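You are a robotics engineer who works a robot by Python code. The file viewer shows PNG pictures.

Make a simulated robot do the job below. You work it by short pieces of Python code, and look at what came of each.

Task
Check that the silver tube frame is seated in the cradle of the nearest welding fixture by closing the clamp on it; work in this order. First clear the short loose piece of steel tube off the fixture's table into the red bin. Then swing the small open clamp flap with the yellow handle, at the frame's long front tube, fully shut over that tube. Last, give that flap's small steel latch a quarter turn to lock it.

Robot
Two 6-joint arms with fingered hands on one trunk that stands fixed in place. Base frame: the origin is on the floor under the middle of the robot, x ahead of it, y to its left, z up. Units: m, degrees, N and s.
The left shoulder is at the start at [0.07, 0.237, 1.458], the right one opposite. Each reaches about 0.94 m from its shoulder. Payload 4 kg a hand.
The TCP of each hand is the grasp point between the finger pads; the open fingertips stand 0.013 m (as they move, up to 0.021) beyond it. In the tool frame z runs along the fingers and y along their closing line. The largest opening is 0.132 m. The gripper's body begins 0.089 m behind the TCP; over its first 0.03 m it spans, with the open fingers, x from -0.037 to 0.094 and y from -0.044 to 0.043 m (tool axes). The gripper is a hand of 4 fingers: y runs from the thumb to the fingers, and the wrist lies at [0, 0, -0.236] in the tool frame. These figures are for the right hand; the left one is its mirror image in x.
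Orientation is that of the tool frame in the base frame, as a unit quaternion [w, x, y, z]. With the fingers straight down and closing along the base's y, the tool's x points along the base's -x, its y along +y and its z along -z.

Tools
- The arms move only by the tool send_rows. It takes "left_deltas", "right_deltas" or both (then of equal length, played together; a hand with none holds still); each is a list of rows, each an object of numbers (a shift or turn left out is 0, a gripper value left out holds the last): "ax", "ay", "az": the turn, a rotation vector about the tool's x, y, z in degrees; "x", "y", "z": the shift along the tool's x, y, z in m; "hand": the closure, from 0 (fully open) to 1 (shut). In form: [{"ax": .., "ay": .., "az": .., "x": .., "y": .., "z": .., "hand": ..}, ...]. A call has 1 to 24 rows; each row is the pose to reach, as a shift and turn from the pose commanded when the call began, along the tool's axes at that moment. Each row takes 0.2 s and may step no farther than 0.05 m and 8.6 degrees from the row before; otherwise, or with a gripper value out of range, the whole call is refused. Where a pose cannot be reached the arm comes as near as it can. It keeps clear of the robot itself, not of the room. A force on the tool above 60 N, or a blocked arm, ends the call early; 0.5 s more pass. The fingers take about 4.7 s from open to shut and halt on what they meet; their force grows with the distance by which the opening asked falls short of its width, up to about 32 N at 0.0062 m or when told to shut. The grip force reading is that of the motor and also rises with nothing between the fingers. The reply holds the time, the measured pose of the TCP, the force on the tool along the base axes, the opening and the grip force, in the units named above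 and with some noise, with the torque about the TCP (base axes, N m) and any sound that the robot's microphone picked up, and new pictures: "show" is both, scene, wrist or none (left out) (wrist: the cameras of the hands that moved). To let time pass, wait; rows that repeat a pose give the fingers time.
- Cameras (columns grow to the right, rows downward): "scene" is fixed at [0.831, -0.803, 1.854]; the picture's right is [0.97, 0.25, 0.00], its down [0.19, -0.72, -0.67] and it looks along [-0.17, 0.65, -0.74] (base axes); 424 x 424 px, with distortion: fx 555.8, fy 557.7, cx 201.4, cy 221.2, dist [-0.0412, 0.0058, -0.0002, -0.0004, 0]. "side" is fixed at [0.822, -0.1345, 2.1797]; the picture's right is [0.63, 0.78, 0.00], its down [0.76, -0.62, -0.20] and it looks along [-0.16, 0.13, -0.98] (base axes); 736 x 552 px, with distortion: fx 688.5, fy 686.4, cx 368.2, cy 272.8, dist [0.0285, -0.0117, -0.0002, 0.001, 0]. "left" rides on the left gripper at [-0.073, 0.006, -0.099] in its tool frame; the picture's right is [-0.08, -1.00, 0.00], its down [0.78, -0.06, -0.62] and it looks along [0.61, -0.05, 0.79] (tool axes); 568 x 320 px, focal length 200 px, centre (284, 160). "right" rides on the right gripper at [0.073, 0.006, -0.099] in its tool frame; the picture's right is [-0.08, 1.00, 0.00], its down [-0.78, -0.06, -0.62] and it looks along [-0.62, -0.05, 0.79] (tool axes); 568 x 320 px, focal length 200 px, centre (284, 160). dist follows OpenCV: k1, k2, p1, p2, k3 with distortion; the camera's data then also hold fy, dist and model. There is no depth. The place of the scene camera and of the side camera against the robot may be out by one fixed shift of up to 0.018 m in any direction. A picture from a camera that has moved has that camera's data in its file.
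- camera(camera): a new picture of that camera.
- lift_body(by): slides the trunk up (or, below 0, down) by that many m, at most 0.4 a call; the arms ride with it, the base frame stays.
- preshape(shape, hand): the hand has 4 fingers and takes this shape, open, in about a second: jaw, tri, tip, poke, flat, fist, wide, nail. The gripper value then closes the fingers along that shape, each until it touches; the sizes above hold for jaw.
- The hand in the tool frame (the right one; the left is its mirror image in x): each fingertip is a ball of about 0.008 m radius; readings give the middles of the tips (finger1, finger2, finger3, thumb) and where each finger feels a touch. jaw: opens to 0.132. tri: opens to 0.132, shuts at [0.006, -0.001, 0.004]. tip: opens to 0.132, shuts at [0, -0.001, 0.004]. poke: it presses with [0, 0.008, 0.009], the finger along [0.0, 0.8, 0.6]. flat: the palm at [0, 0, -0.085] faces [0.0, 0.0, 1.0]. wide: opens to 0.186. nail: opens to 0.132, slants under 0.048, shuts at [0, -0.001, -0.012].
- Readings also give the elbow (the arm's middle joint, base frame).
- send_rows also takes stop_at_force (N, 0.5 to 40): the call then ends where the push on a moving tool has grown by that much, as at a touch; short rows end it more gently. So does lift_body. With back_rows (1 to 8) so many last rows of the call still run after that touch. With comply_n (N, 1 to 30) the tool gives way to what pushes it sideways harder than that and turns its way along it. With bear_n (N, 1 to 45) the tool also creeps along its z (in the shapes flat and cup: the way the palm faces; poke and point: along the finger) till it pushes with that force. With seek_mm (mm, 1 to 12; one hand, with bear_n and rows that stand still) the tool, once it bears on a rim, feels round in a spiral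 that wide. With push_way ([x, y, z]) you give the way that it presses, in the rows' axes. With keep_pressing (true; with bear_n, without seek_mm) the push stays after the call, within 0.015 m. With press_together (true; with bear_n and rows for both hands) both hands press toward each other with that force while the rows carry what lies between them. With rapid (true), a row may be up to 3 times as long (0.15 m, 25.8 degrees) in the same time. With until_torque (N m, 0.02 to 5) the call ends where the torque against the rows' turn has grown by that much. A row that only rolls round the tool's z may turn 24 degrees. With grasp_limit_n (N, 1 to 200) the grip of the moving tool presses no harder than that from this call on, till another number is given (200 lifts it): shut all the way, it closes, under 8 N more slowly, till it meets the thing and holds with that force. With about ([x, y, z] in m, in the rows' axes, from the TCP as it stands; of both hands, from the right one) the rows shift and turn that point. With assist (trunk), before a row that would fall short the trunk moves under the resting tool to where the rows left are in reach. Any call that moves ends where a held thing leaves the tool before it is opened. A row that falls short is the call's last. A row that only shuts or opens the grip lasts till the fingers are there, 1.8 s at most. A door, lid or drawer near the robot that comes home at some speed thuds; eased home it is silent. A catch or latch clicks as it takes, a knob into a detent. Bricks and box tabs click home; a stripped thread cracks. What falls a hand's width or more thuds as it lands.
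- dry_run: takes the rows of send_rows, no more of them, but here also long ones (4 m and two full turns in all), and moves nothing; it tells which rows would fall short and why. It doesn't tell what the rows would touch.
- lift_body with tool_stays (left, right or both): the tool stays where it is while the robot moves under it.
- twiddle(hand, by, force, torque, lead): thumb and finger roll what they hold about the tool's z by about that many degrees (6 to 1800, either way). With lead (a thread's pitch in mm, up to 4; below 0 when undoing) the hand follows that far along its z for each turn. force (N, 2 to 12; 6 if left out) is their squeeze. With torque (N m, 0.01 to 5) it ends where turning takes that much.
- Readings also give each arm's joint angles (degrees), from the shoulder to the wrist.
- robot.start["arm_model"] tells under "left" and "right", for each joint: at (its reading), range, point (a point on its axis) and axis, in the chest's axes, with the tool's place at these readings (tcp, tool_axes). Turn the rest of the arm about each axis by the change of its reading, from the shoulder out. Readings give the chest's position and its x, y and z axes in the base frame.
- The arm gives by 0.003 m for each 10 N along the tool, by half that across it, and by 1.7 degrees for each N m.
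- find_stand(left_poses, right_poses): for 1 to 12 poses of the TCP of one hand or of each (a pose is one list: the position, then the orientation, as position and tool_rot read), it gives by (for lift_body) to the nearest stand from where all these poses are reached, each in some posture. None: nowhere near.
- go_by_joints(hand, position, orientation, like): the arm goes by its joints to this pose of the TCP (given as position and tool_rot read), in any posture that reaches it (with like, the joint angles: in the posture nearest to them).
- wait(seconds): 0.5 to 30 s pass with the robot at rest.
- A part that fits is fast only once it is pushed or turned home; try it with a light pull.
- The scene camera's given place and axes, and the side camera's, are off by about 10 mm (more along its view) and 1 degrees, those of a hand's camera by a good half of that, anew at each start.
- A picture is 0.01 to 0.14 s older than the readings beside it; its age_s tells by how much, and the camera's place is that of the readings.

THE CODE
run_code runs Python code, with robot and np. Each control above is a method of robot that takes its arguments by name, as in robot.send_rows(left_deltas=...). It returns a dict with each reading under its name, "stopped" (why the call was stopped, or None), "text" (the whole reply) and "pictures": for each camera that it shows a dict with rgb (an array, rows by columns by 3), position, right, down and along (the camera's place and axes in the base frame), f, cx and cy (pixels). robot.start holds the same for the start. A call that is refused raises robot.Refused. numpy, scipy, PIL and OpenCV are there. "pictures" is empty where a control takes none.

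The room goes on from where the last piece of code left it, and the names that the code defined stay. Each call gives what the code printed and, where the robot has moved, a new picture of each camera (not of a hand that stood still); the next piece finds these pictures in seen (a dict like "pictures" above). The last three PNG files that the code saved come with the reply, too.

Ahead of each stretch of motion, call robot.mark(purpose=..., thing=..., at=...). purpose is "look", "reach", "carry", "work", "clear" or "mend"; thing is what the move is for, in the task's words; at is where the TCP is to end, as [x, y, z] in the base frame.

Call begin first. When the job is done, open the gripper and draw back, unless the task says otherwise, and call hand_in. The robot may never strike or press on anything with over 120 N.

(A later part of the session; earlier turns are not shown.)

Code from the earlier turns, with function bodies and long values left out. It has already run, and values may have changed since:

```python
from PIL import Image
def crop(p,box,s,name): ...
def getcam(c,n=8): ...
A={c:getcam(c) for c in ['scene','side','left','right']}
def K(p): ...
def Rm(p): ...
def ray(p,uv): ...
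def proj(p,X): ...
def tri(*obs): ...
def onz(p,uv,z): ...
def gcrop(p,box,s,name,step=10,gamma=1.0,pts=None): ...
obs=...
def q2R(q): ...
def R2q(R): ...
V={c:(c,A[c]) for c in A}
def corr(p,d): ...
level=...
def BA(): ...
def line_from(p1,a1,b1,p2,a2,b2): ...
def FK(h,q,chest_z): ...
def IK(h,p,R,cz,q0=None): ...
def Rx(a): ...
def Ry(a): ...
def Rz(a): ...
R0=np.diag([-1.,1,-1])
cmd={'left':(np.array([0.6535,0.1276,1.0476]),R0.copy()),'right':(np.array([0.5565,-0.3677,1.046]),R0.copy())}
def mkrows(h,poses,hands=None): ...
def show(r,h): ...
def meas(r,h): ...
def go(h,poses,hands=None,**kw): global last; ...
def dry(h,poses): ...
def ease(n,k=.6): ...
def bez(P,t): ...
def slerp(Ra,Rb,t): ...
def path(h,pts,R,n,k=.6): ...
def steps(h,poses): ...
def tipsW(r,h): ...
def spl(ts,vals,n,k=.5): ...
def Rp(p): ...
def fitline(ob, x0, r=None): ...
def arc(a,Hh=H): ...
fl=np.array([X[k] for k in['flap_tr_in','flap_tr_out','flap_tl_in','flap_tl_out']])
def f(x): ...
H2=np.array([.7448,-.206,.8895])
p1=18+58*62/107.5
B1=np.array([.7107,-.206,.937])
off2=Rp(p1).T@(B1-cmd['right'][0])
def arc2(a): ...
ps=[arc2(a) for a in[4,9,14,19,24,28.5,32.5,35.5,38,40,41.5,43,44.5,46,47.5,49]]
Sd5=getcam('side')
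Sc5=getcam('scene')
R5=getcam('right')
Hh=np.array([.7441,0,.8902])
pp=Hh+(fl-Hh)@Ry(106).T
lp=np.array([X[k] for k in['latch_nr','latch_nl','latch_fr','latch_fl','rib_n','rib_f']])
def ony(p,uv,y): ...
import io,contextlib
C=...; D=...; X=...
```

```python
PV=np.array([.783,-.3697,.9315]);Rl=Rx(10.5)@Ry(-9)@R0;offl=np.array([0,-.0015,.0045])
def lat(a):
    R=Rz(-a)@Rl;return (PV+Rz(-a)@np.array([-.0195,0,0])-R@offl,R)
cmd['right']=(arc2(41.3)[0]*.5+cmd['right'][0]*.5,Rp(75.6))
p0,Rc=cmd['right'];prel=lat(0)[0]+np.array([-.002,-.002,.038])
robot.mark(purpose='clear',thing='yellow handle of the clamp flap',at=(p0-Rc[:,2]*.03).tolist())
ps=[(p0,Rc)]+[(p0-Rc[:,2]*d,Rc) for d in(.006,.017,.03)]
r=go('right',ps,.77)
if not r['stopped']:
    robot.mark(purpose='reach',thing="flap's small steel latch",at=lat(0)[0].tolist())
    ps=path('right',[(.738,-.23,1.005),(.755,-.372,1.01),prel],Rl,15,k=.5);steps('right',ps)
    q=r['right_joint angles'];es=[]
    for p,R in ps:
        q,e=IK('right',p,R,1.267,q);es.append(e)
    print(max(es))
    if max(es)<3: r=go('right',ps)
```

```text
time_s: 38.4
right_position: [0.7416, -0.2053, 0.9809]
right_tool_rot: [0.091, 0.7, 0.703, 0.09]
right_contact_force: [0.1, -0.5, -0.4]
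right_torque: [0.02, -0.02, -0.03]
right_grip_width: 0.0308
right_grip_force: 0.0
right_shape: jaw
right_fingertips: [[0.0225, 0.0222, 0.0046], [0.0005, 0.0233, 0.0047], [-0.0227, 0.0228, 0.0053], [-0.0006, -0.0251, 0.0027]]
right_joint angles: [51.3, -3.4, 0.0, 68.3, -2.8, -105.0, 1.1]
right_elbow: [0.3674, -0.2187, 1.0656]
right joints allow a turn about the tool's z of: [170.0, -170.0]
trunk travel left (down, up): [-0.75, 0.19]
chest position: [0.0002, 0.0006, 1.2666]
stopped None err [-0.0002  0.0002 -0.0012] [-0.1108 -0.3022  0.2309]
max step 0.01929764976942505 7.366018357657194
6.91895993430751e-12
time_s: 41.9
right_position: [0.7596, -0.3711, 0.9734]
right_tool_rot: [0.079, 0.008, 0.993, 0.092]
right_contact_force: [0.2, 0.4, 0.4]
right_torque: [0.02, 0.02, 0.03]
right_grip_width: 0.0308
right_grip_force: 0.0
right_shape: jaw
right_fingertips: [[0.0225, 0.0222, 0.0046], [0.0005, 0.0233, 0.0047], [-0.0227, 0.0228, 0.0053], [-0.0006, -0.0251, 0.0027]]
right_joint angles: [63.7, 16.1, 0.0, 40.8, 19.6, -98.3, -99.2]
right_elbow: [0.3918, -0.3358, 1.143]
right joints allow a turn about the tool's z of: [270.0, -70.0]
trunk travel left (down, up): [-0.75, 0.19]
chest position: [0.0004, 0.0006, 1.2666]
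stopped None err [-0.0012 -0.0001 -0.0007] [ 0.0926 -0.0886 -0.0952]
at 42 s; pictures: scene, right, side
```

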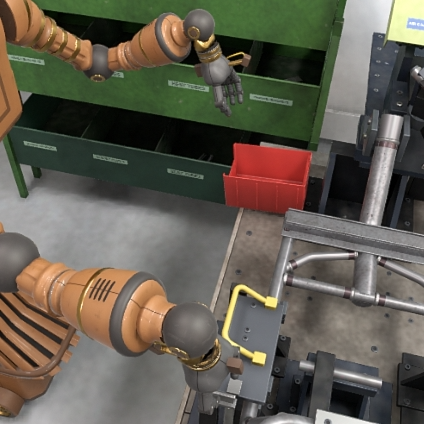

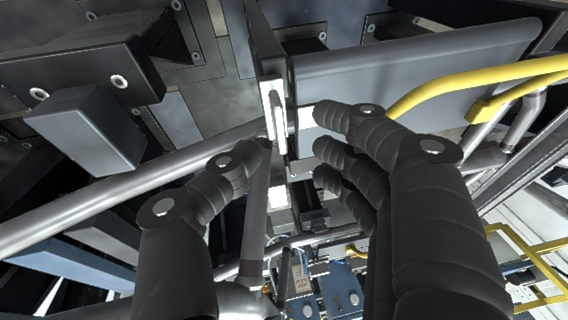

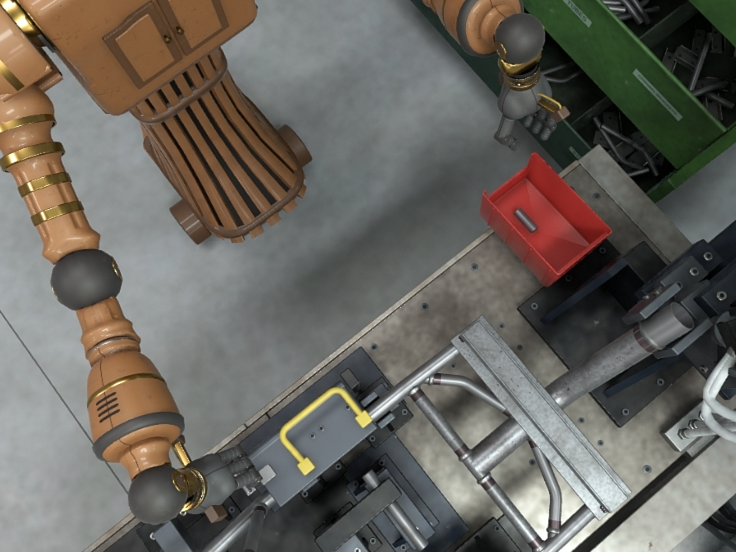

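```python
R6=getcam('right');C['R6']=corr(R6,D['right'])
lp=np.array([X[k] for k in['latch_nr','latch_nl','latch_fr','latch_fl','rib_n','rib_f','st_nr','st_fr']])
pp=np.vstack([lp,tipsW(last,'right')]);print(proj(C['R6'],pp))
gcrop(R6,(230,50,350,190),8,'a.png',gamma=.8,pts=proj(C['R6'],pp))
```

```text
[[256.9196  79.9826]
 [282.4716  75.4795]
 [268.5568 139.2163]
 [287.7215 135.3594]
 [276.6571 104.2693]
 [283.0426 153.4861]
 [297.1942 107.703 ]
 [298.9561 128.828 ]
 [323.4543 116.2718]
 [323.7922 148.7075]
 [321.5495 175.5764]
 [246.3285 156.9938]]
at 42 s; pictures: a.png
```

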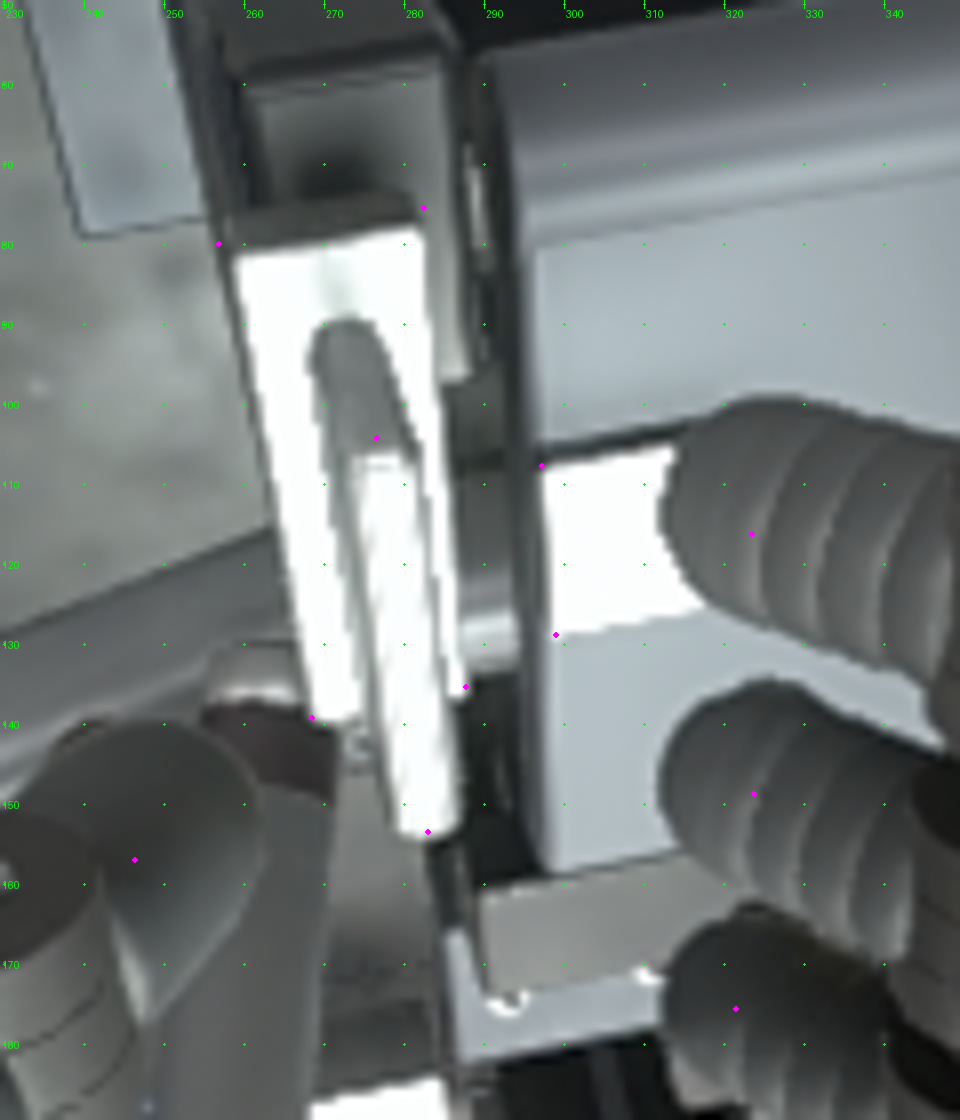

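```python
PV=np.array([.7828,-.3697,.932])
robot.mark(purpose='reach',thing="flap's small steel latch",at=lat(0)[0].tolist())
ps=path('right',[lat(0)[0]],Rl,5)
r=go('right',ps+[ps[-1]],[.77,.77,.77,.77,.80,1.0],grasp_limit_n=15)
print(tipsW(r,'right'))
```

```text
time_s: 45.6
right_position: [0.7627, -0.3698, 0.9336]
right_tool_rot: [0.08, 0.008, 0.993, 0.09]
right_contact_force: [-0.3, 0.5, -0.4]
right_torque: [-0.02, -0.03, 0.05]
right_grip_width: 0.0053
right_grip_force: 10.1
right_shape: jaw
right_fingertips: [[0.0229, 0.0066, 0.0044], [-0.0007, 0.0086, 0.0052], [-0.0228, 0.0095, 0.0049], [0.0003, -0.0117, 0.0032]]
right_touch: [[0.0188, 0.0017, 0.0036], [-0.0006, 0.003, 0.0038], [-0.0226, 0.0038, 0.004], [-0.0001, -0.0053, 0.0038]]
right_joint angles: [63.0, 15.6, 0.0, 35.9, 19.3, -92.8, -100.5]
right_elbow: [0.3929, -0.3323, 1.138]
right joints allow a turn about the tool's z of: [270.0, -70.0]
trunk travel left (down, up): [-0.75, 0.19]
chest position: [0.0004, 0.0006, 1.2666]
stopped None err [ 0.0001 -0.0008 -0.003 ] [-0.1357 -0.2007 -0.1236]
[[ 0.7408 -0.3618  0.9269]
 [ 0.7642 -0.3604  0.9302]
 [ 0.786  -0.3603  0.9341]
 [ 0.7629 -0.3807  0.9283]]
at 46 s; pictures: scene, right, side
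```

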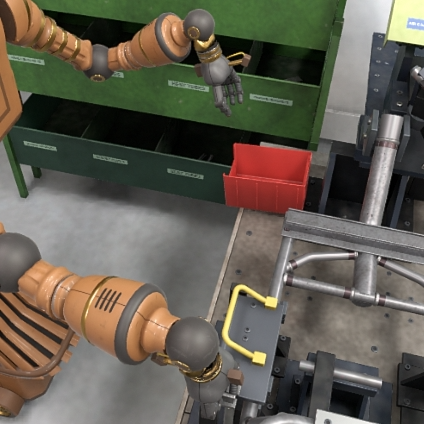

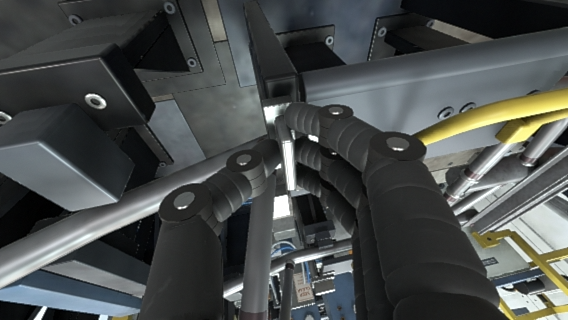

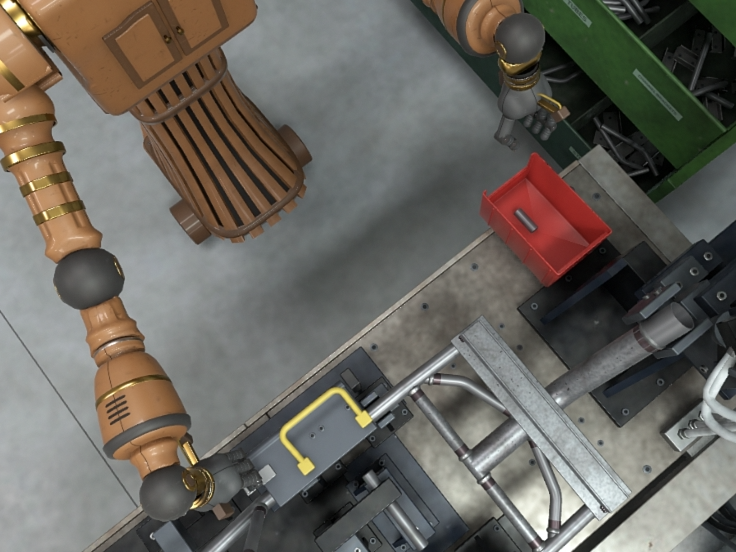

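```python
robot.mark(purpose='work',thing="flap's small steel latch",at=lat(90)[0].tolist())
ps=[lat(a) for a in 90*ease(16,.6)];steps('right',ps)
r=go('right',ps,until_torque=0.6)
print(tipsW(r,'right'))
```

```text
max step 0.002568935714806379 7.286132812500004
time_s: 49.2
right_position: [0.7833, -0.3487, 0.9345]
right_tool_rot: [0.119, 0.704, 0.7, 0.012]
right_contact_force: [1.0, 2.2, -0.9]
right_torque: [0.02, 0.07, 0.19]
right_grip_width: 0.0052
right_grip_force: 14.9
right_shape: jaw
right_fingertips: [[0.0236, 0.005, 0.0032], [-0.0004, 0.0074, 0.0047], [-0.0235, 0.0111, 0.0056], [0.0001, -0.013, 0.0029]]
right_touch: [[0.0195, 0.0005, 0.0039], [-0.0004, 0.0022, 0.0032], [-0.0238, 0.0063, 0.0035], [0.0017, -0.006, 0.0043]]
right_joint angles: [62.4, 6.8, 0.0, 38.6, -4.4, -89.9, -5.8]
right_elbow: [0.4009, -0.2807, 1.1321]
right joints allow a turn about the tool's z of: [170.0, -160.0]
trunk travel left (down, up): [-0.75, 0.19]
chest position: [0.0007, 0.0009, 1.2666]
stopped None err [-0.0002  0.0008 -0.0021] [ 0.2347 -0.1232  0.5334]
[[ 0.7893 -0.3258  0.9288]
 [ 0.7914 -0.3497  0.9314]
 [ 0.7948 -0.3727  0.9346]
 [ 0.7711 -0.3491  0.9293]]
at 49 s; pictures: scene, right, side
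```

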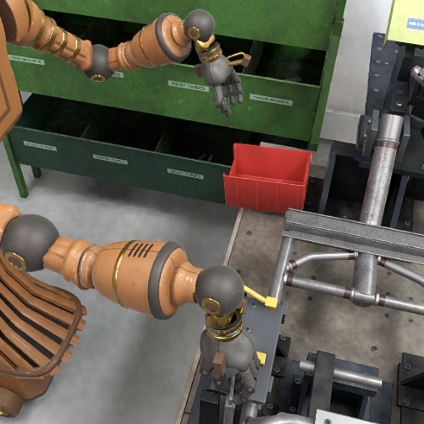

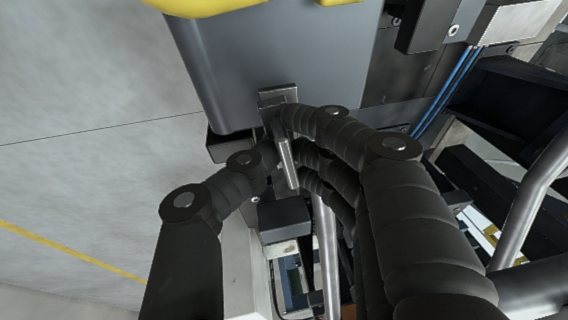

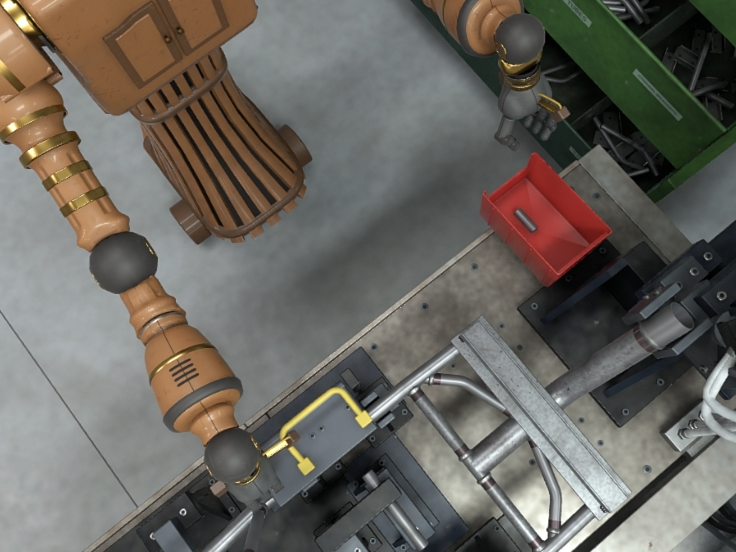

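```python
R7=getcam('right');C['R7']=corr(R7,D['right'])
def lpa(a): 
    l=np.array([X[k] for k in['latch_nr','latch_nl','latch_fr','latch_fl','rib_n','rib_f']]);return PV+(l-PV)@Rz(-a).T
st=np.array([X[k] for k in['st_nl','st_fl']])
for a in(80,85,90):print(a,proj(C['R7'],lpa(a)).round(1).tolist())
gcrop(R7,(235,70,335,200),8,'a.png',gamma=.6,pts=proj(C['R7'],np.vstack([lpa(90),st])))
```

```text
80 [[247.6, 110.0], [278.4, 99.5], [275.5, 169.2], [297.6, 162.0], [273.2, 141.0], [292.8, 189.0]]
85 [[254.0, 106.8], [285.7, 98.6], [274.2, 168.9], [296.7, 162.9], [279.7, 139.1], [292.0, 189.2]]
90 [[260.8, 104.0], [292.9, 98.4], [273.1, 168.4], [295.9, 163.8], [286.4, 137.6], [291.2, 189.4]]
at 49 s; pictures: a.png
```

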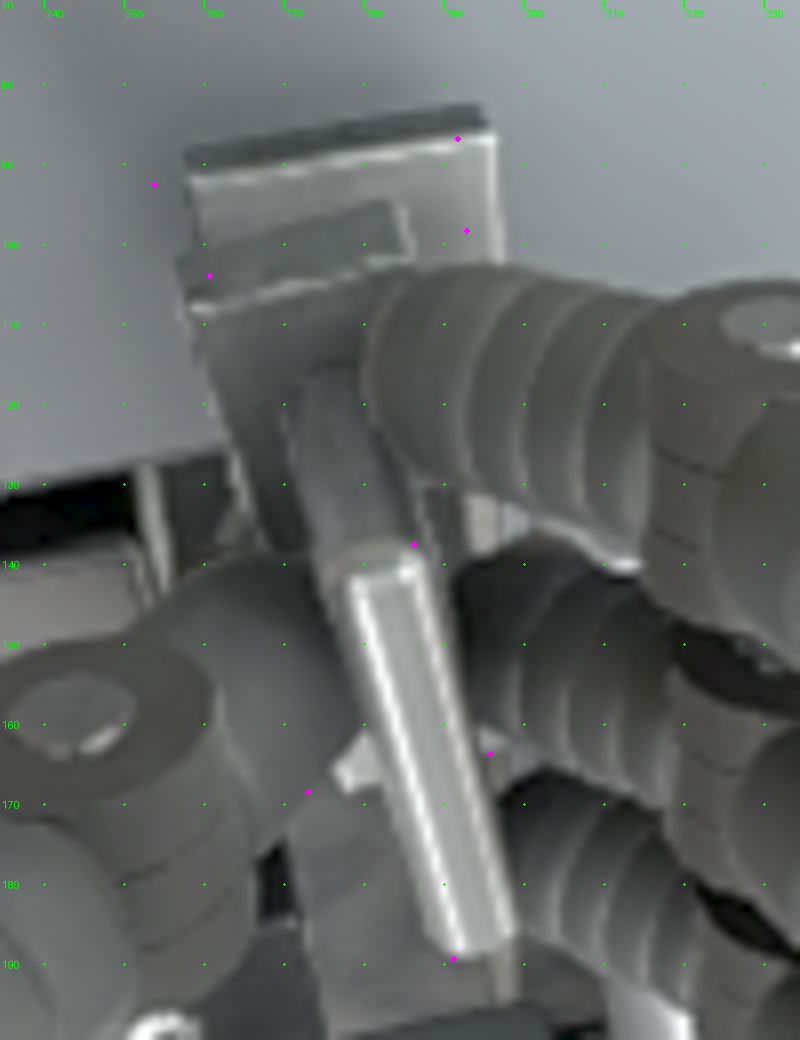

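```python
robot.mark(purpose='work',thing="flap's small steel latch",at=lat(97.5)[0].tolist())
ps=[lat(a) for a in(92,94.3,96.2,97.5)]
r=go('right',ps,until_torque=0.25)
R8=getcam('right');C['R8']=corr(R8,D['right'])
for a in(85,90,95):print(a,proj(C['R8'],lpa(a)).round(1).tolist())
print(proj(C['R8'],st))
gcrop(R8,(235,70,335,200),8,'a.png',gamma=.6,pts=proj(C['R8'],np.vstack([lpa(90),st])))
```

```text
time_s: 50.3
right_position: [0.786, -0.3479, 0.9348]
right_tool_rot: [0.117, 0.749, 0.652, 0.003]
right_contact_force: [-0.9, 4.4, -0.1]
right_torque: [0.04, 0.06, 0.28]
right_grip_width: 0.0052
right_grip_force: 15.2
right_shape: jaw
right_fingertips: [[0.0236, 0.005, 0.0032], [-0.0004, 0.0074, 0.0047], [-0.0235, 0.0111, 0.0056], [0.0001, -0.013, 0.0029]]
right_touch: [[0.0199, -0.0015, 0.0044], [-0.0009, 0.0027, 0.004], [-0.0243, 0.0063, 0.0038], [0.001, -0.0064, 0.0045]]
right_joint angles: [65.4, 6.2, 0.0, 32.8, -6.4, -88.3, 2.3]
right_elbow: [0.4086, -0.2741, 1.1485]
right joints allow a turn about the tool's z of: [170.0, -170.0]
trunk travel left (down, up): [-0.75, 0.19]
chest position: [0.0006, 0.0009, 1.2666]
stopped None err [-0.0001  0.0019 -0.0018] [0.3558 0.1318 0.4242]
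85 [[245.2, 109.7], [275.2, 98.0], [276.8, 167.4], [298.5, 159.6], [270.4, 139.5], [293.8, 186.6]]
90 [[251.4, 106.2], [282.4, 96.8], [275.5, 167.1], [297.7, 160.5], [276.9, 137.4], [293.0, 186.8]]
95 [[257.9, 103.2], [289.6, 96.3], [274.3, 166.7], [296.9, 161.4], [283.4, 135.7], [292.2, 187.0]]
[[244.4466  95.6299]
 [281.1603  85.1951]]
at 50 s; pictures: scene, right, side, a.png
```

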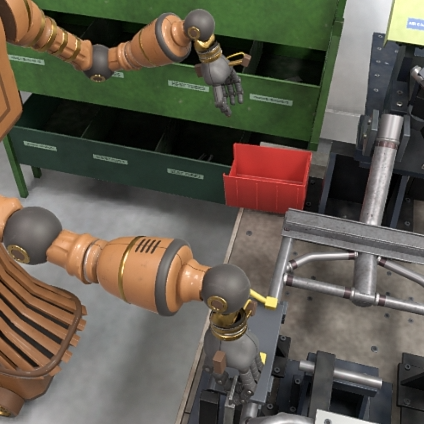

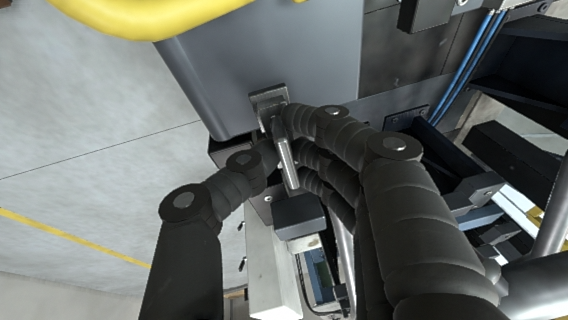

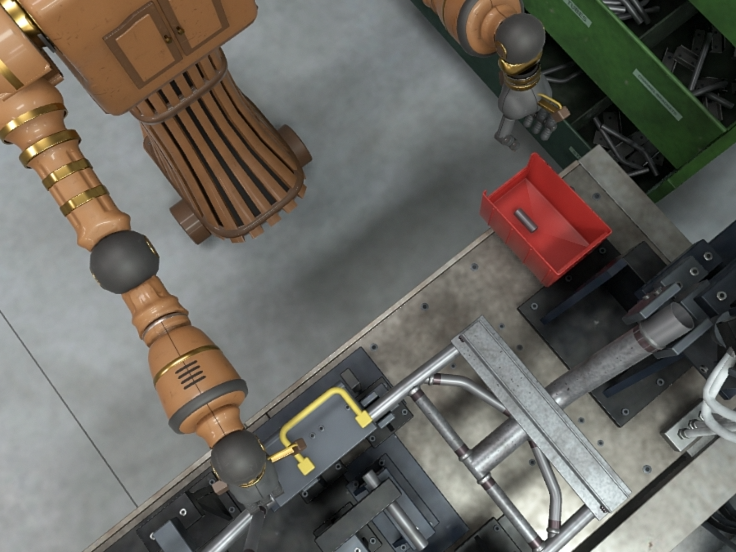

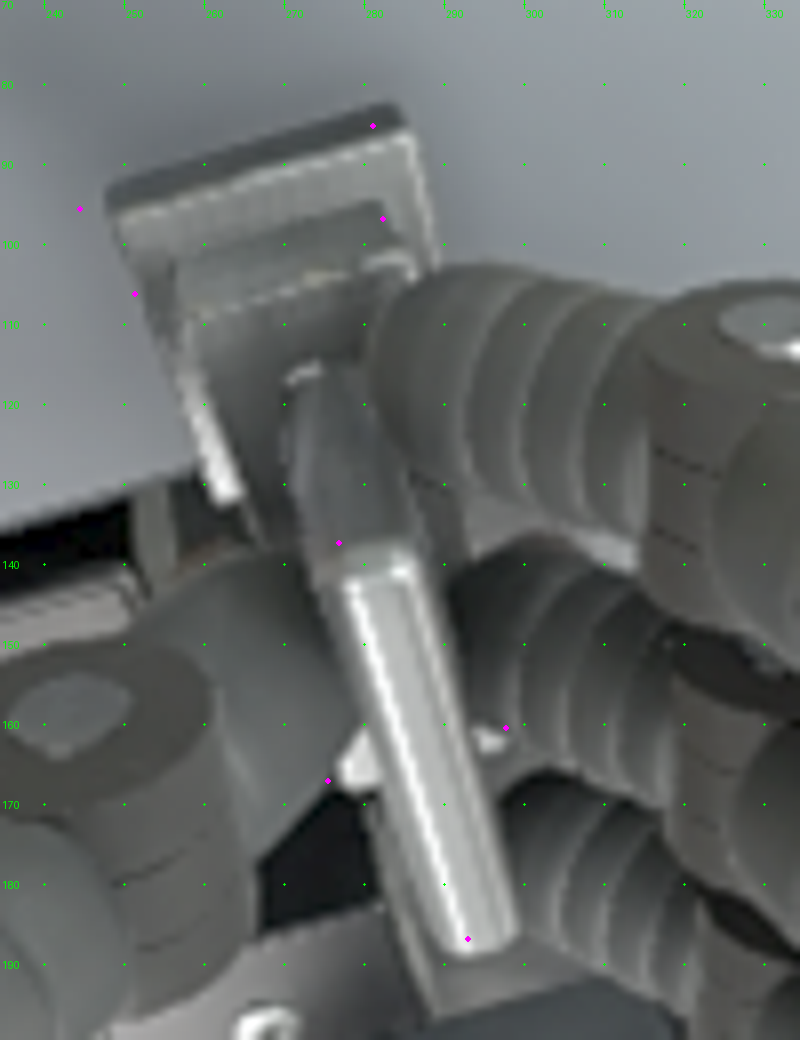

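```python
pe=np.array([.61,-.35,1.03]);Re=Rp(55)
robot.mark(purpose='clear',thing="flap's small steel latch",at=pe.tolist())
p0,Rc=cmd['right']
ts=ease(13,.8)
ps=[(p0,Rc)]+[(bez([p0,p0+[0,0,.06],p0+[-.03,0,.095],pe],t),slerp(Rc,Re,t**1.5)) for t in ts];steps('right',ps)
q=last['right_joint angles'];es=[]
for p,R in ps:
    q,e=IK('right',p,R,1.267,q);es.append(e)
print(max(es),q)
if max(es)<3:
    r=go('right',ps,[.77]*6+[.5]*8)
    Sd9=getcam('side');Sc9=getcam('scene')
    pp=np.vstack([lpa(90),Hh+(fl-Hh)@Ry(106).T])
    gcrop(Sd9,(215,400,400,530),6,'a.png',gamma=.8,pts=proj(C['side'],pp))
    gcrop(Sc9,(190,290,300,424),8,'b.png',gamma=.8,pts=proj(C['scene'],pp))
    Image.fromarray(np.clip(np.abs(Sd9['rgb'].astype(int)-A['side']['rgb'])*3,0,255).astype(np.uint8)).save('c.png')
```

```text
max step 0.02747438384370532 3.4996976844407772
7.483958697730323e-12 [  24.1982   28.7989    0.      116.3038   28.9811 -102.332    12.6275]
time_s: 55.0
right_position: [0.6087, -0.3498, 1.0296]
right_tool_rot: [0.215, 0.673, 0.675, 0.213]
right_contact_force: [-1.1, 0.2, -0.1]
right_torque: [-0.04, 0.0, 0.0]
right_grip_width: 0.0655
right_grip_force: 0.1
right_shape: jaw
right_fingertips: [[0.0231, 0.0408, 0.005], [0.0009, 0.041, 0.0052], [-0.0231, 0.04, 0.0063], [-0.0002, -0.0434, 0.0046]]
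right_joint angles: [23.9, 28.8, 0.0, 116.7, 28.8, -102.2, 12.6]
right_elbow: [0.2254, -0.4081, 0.9923]
right joints allow a turn about the tool's z of: [160.0, -180.0]
trunk travel left (down, up): [-0.75, 0.19]
chest position: [0.0003, 0.0005, 1.2666]
stopped None err [-0.0013  0.0002 -0.0004] [-0.2033 -0.2301  0.1058]
at 55 s; pictures: scene, right, side, a.png, b.png, c.png
```

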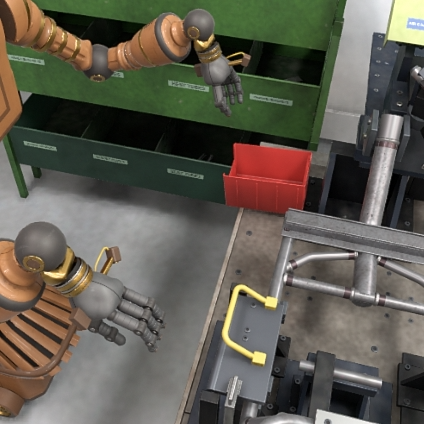

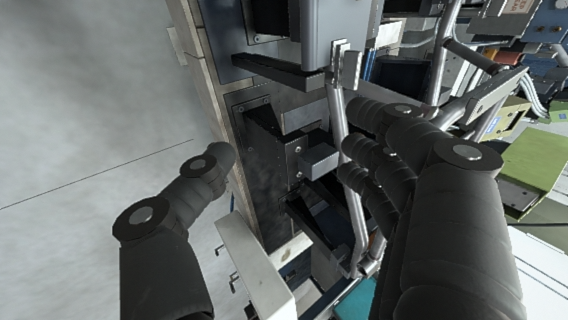

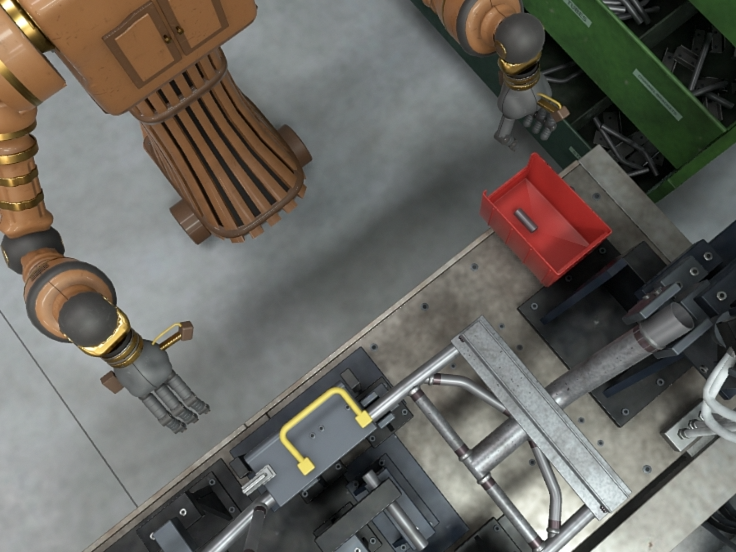

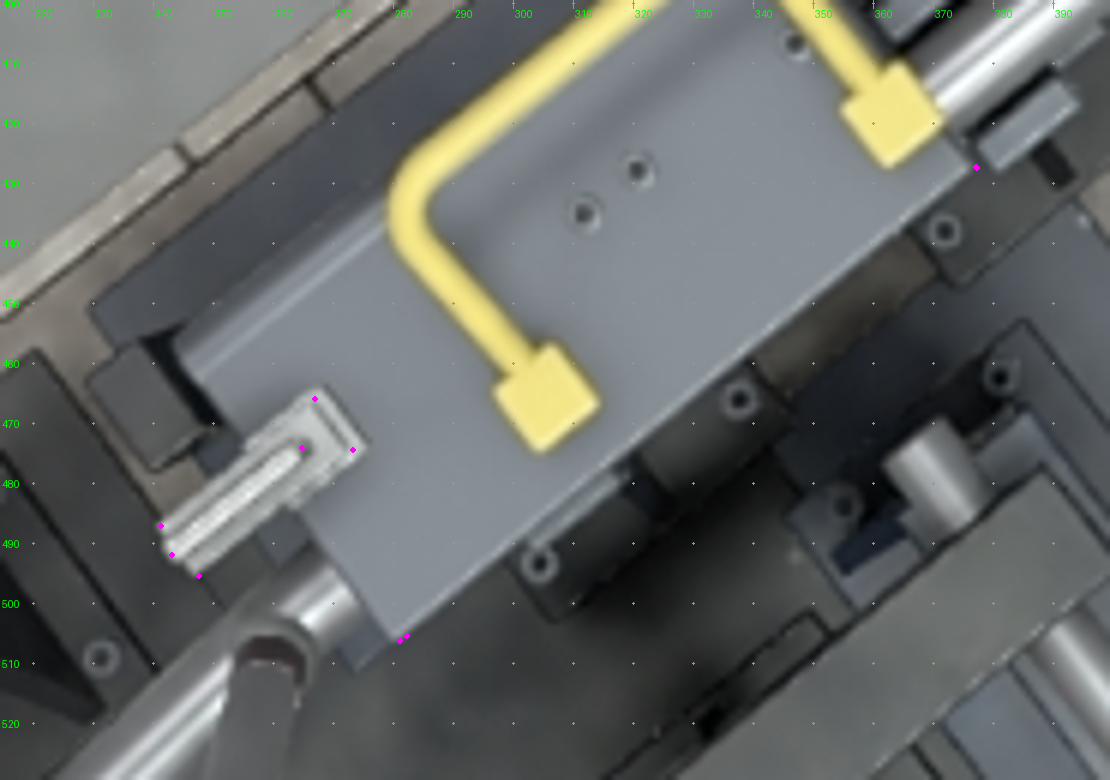

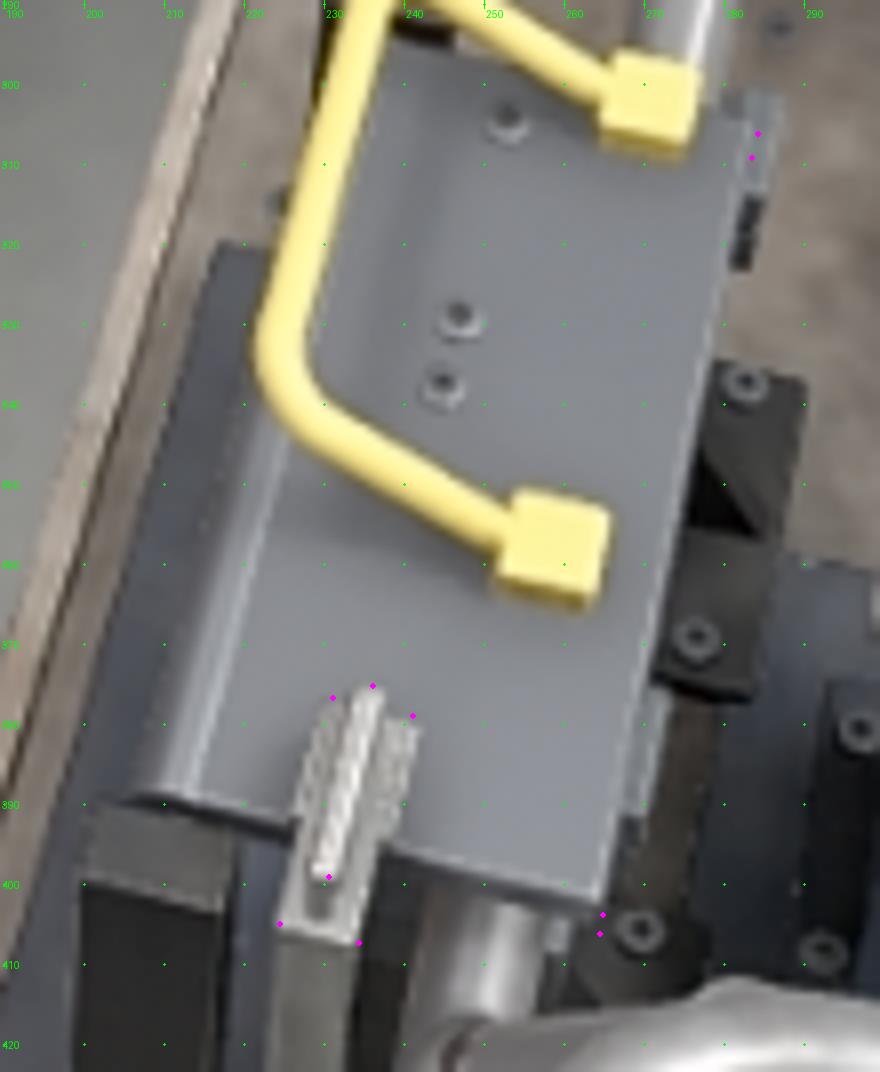

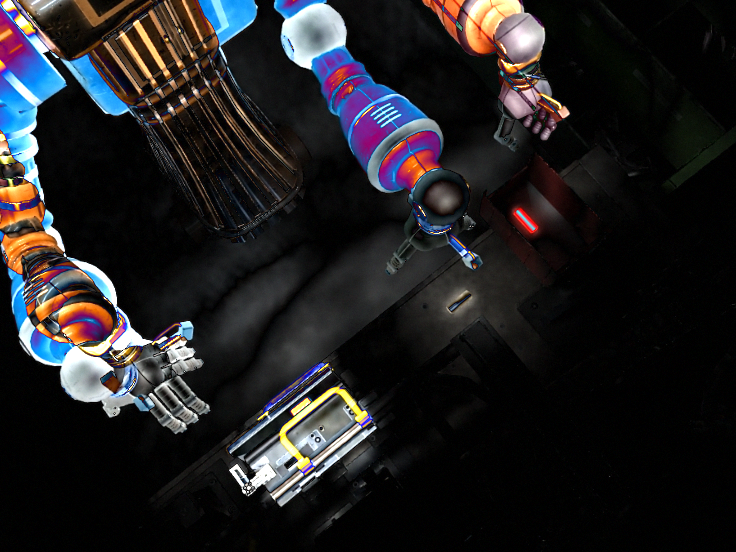

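Request:
hand_in()

```text
Handed in.
```

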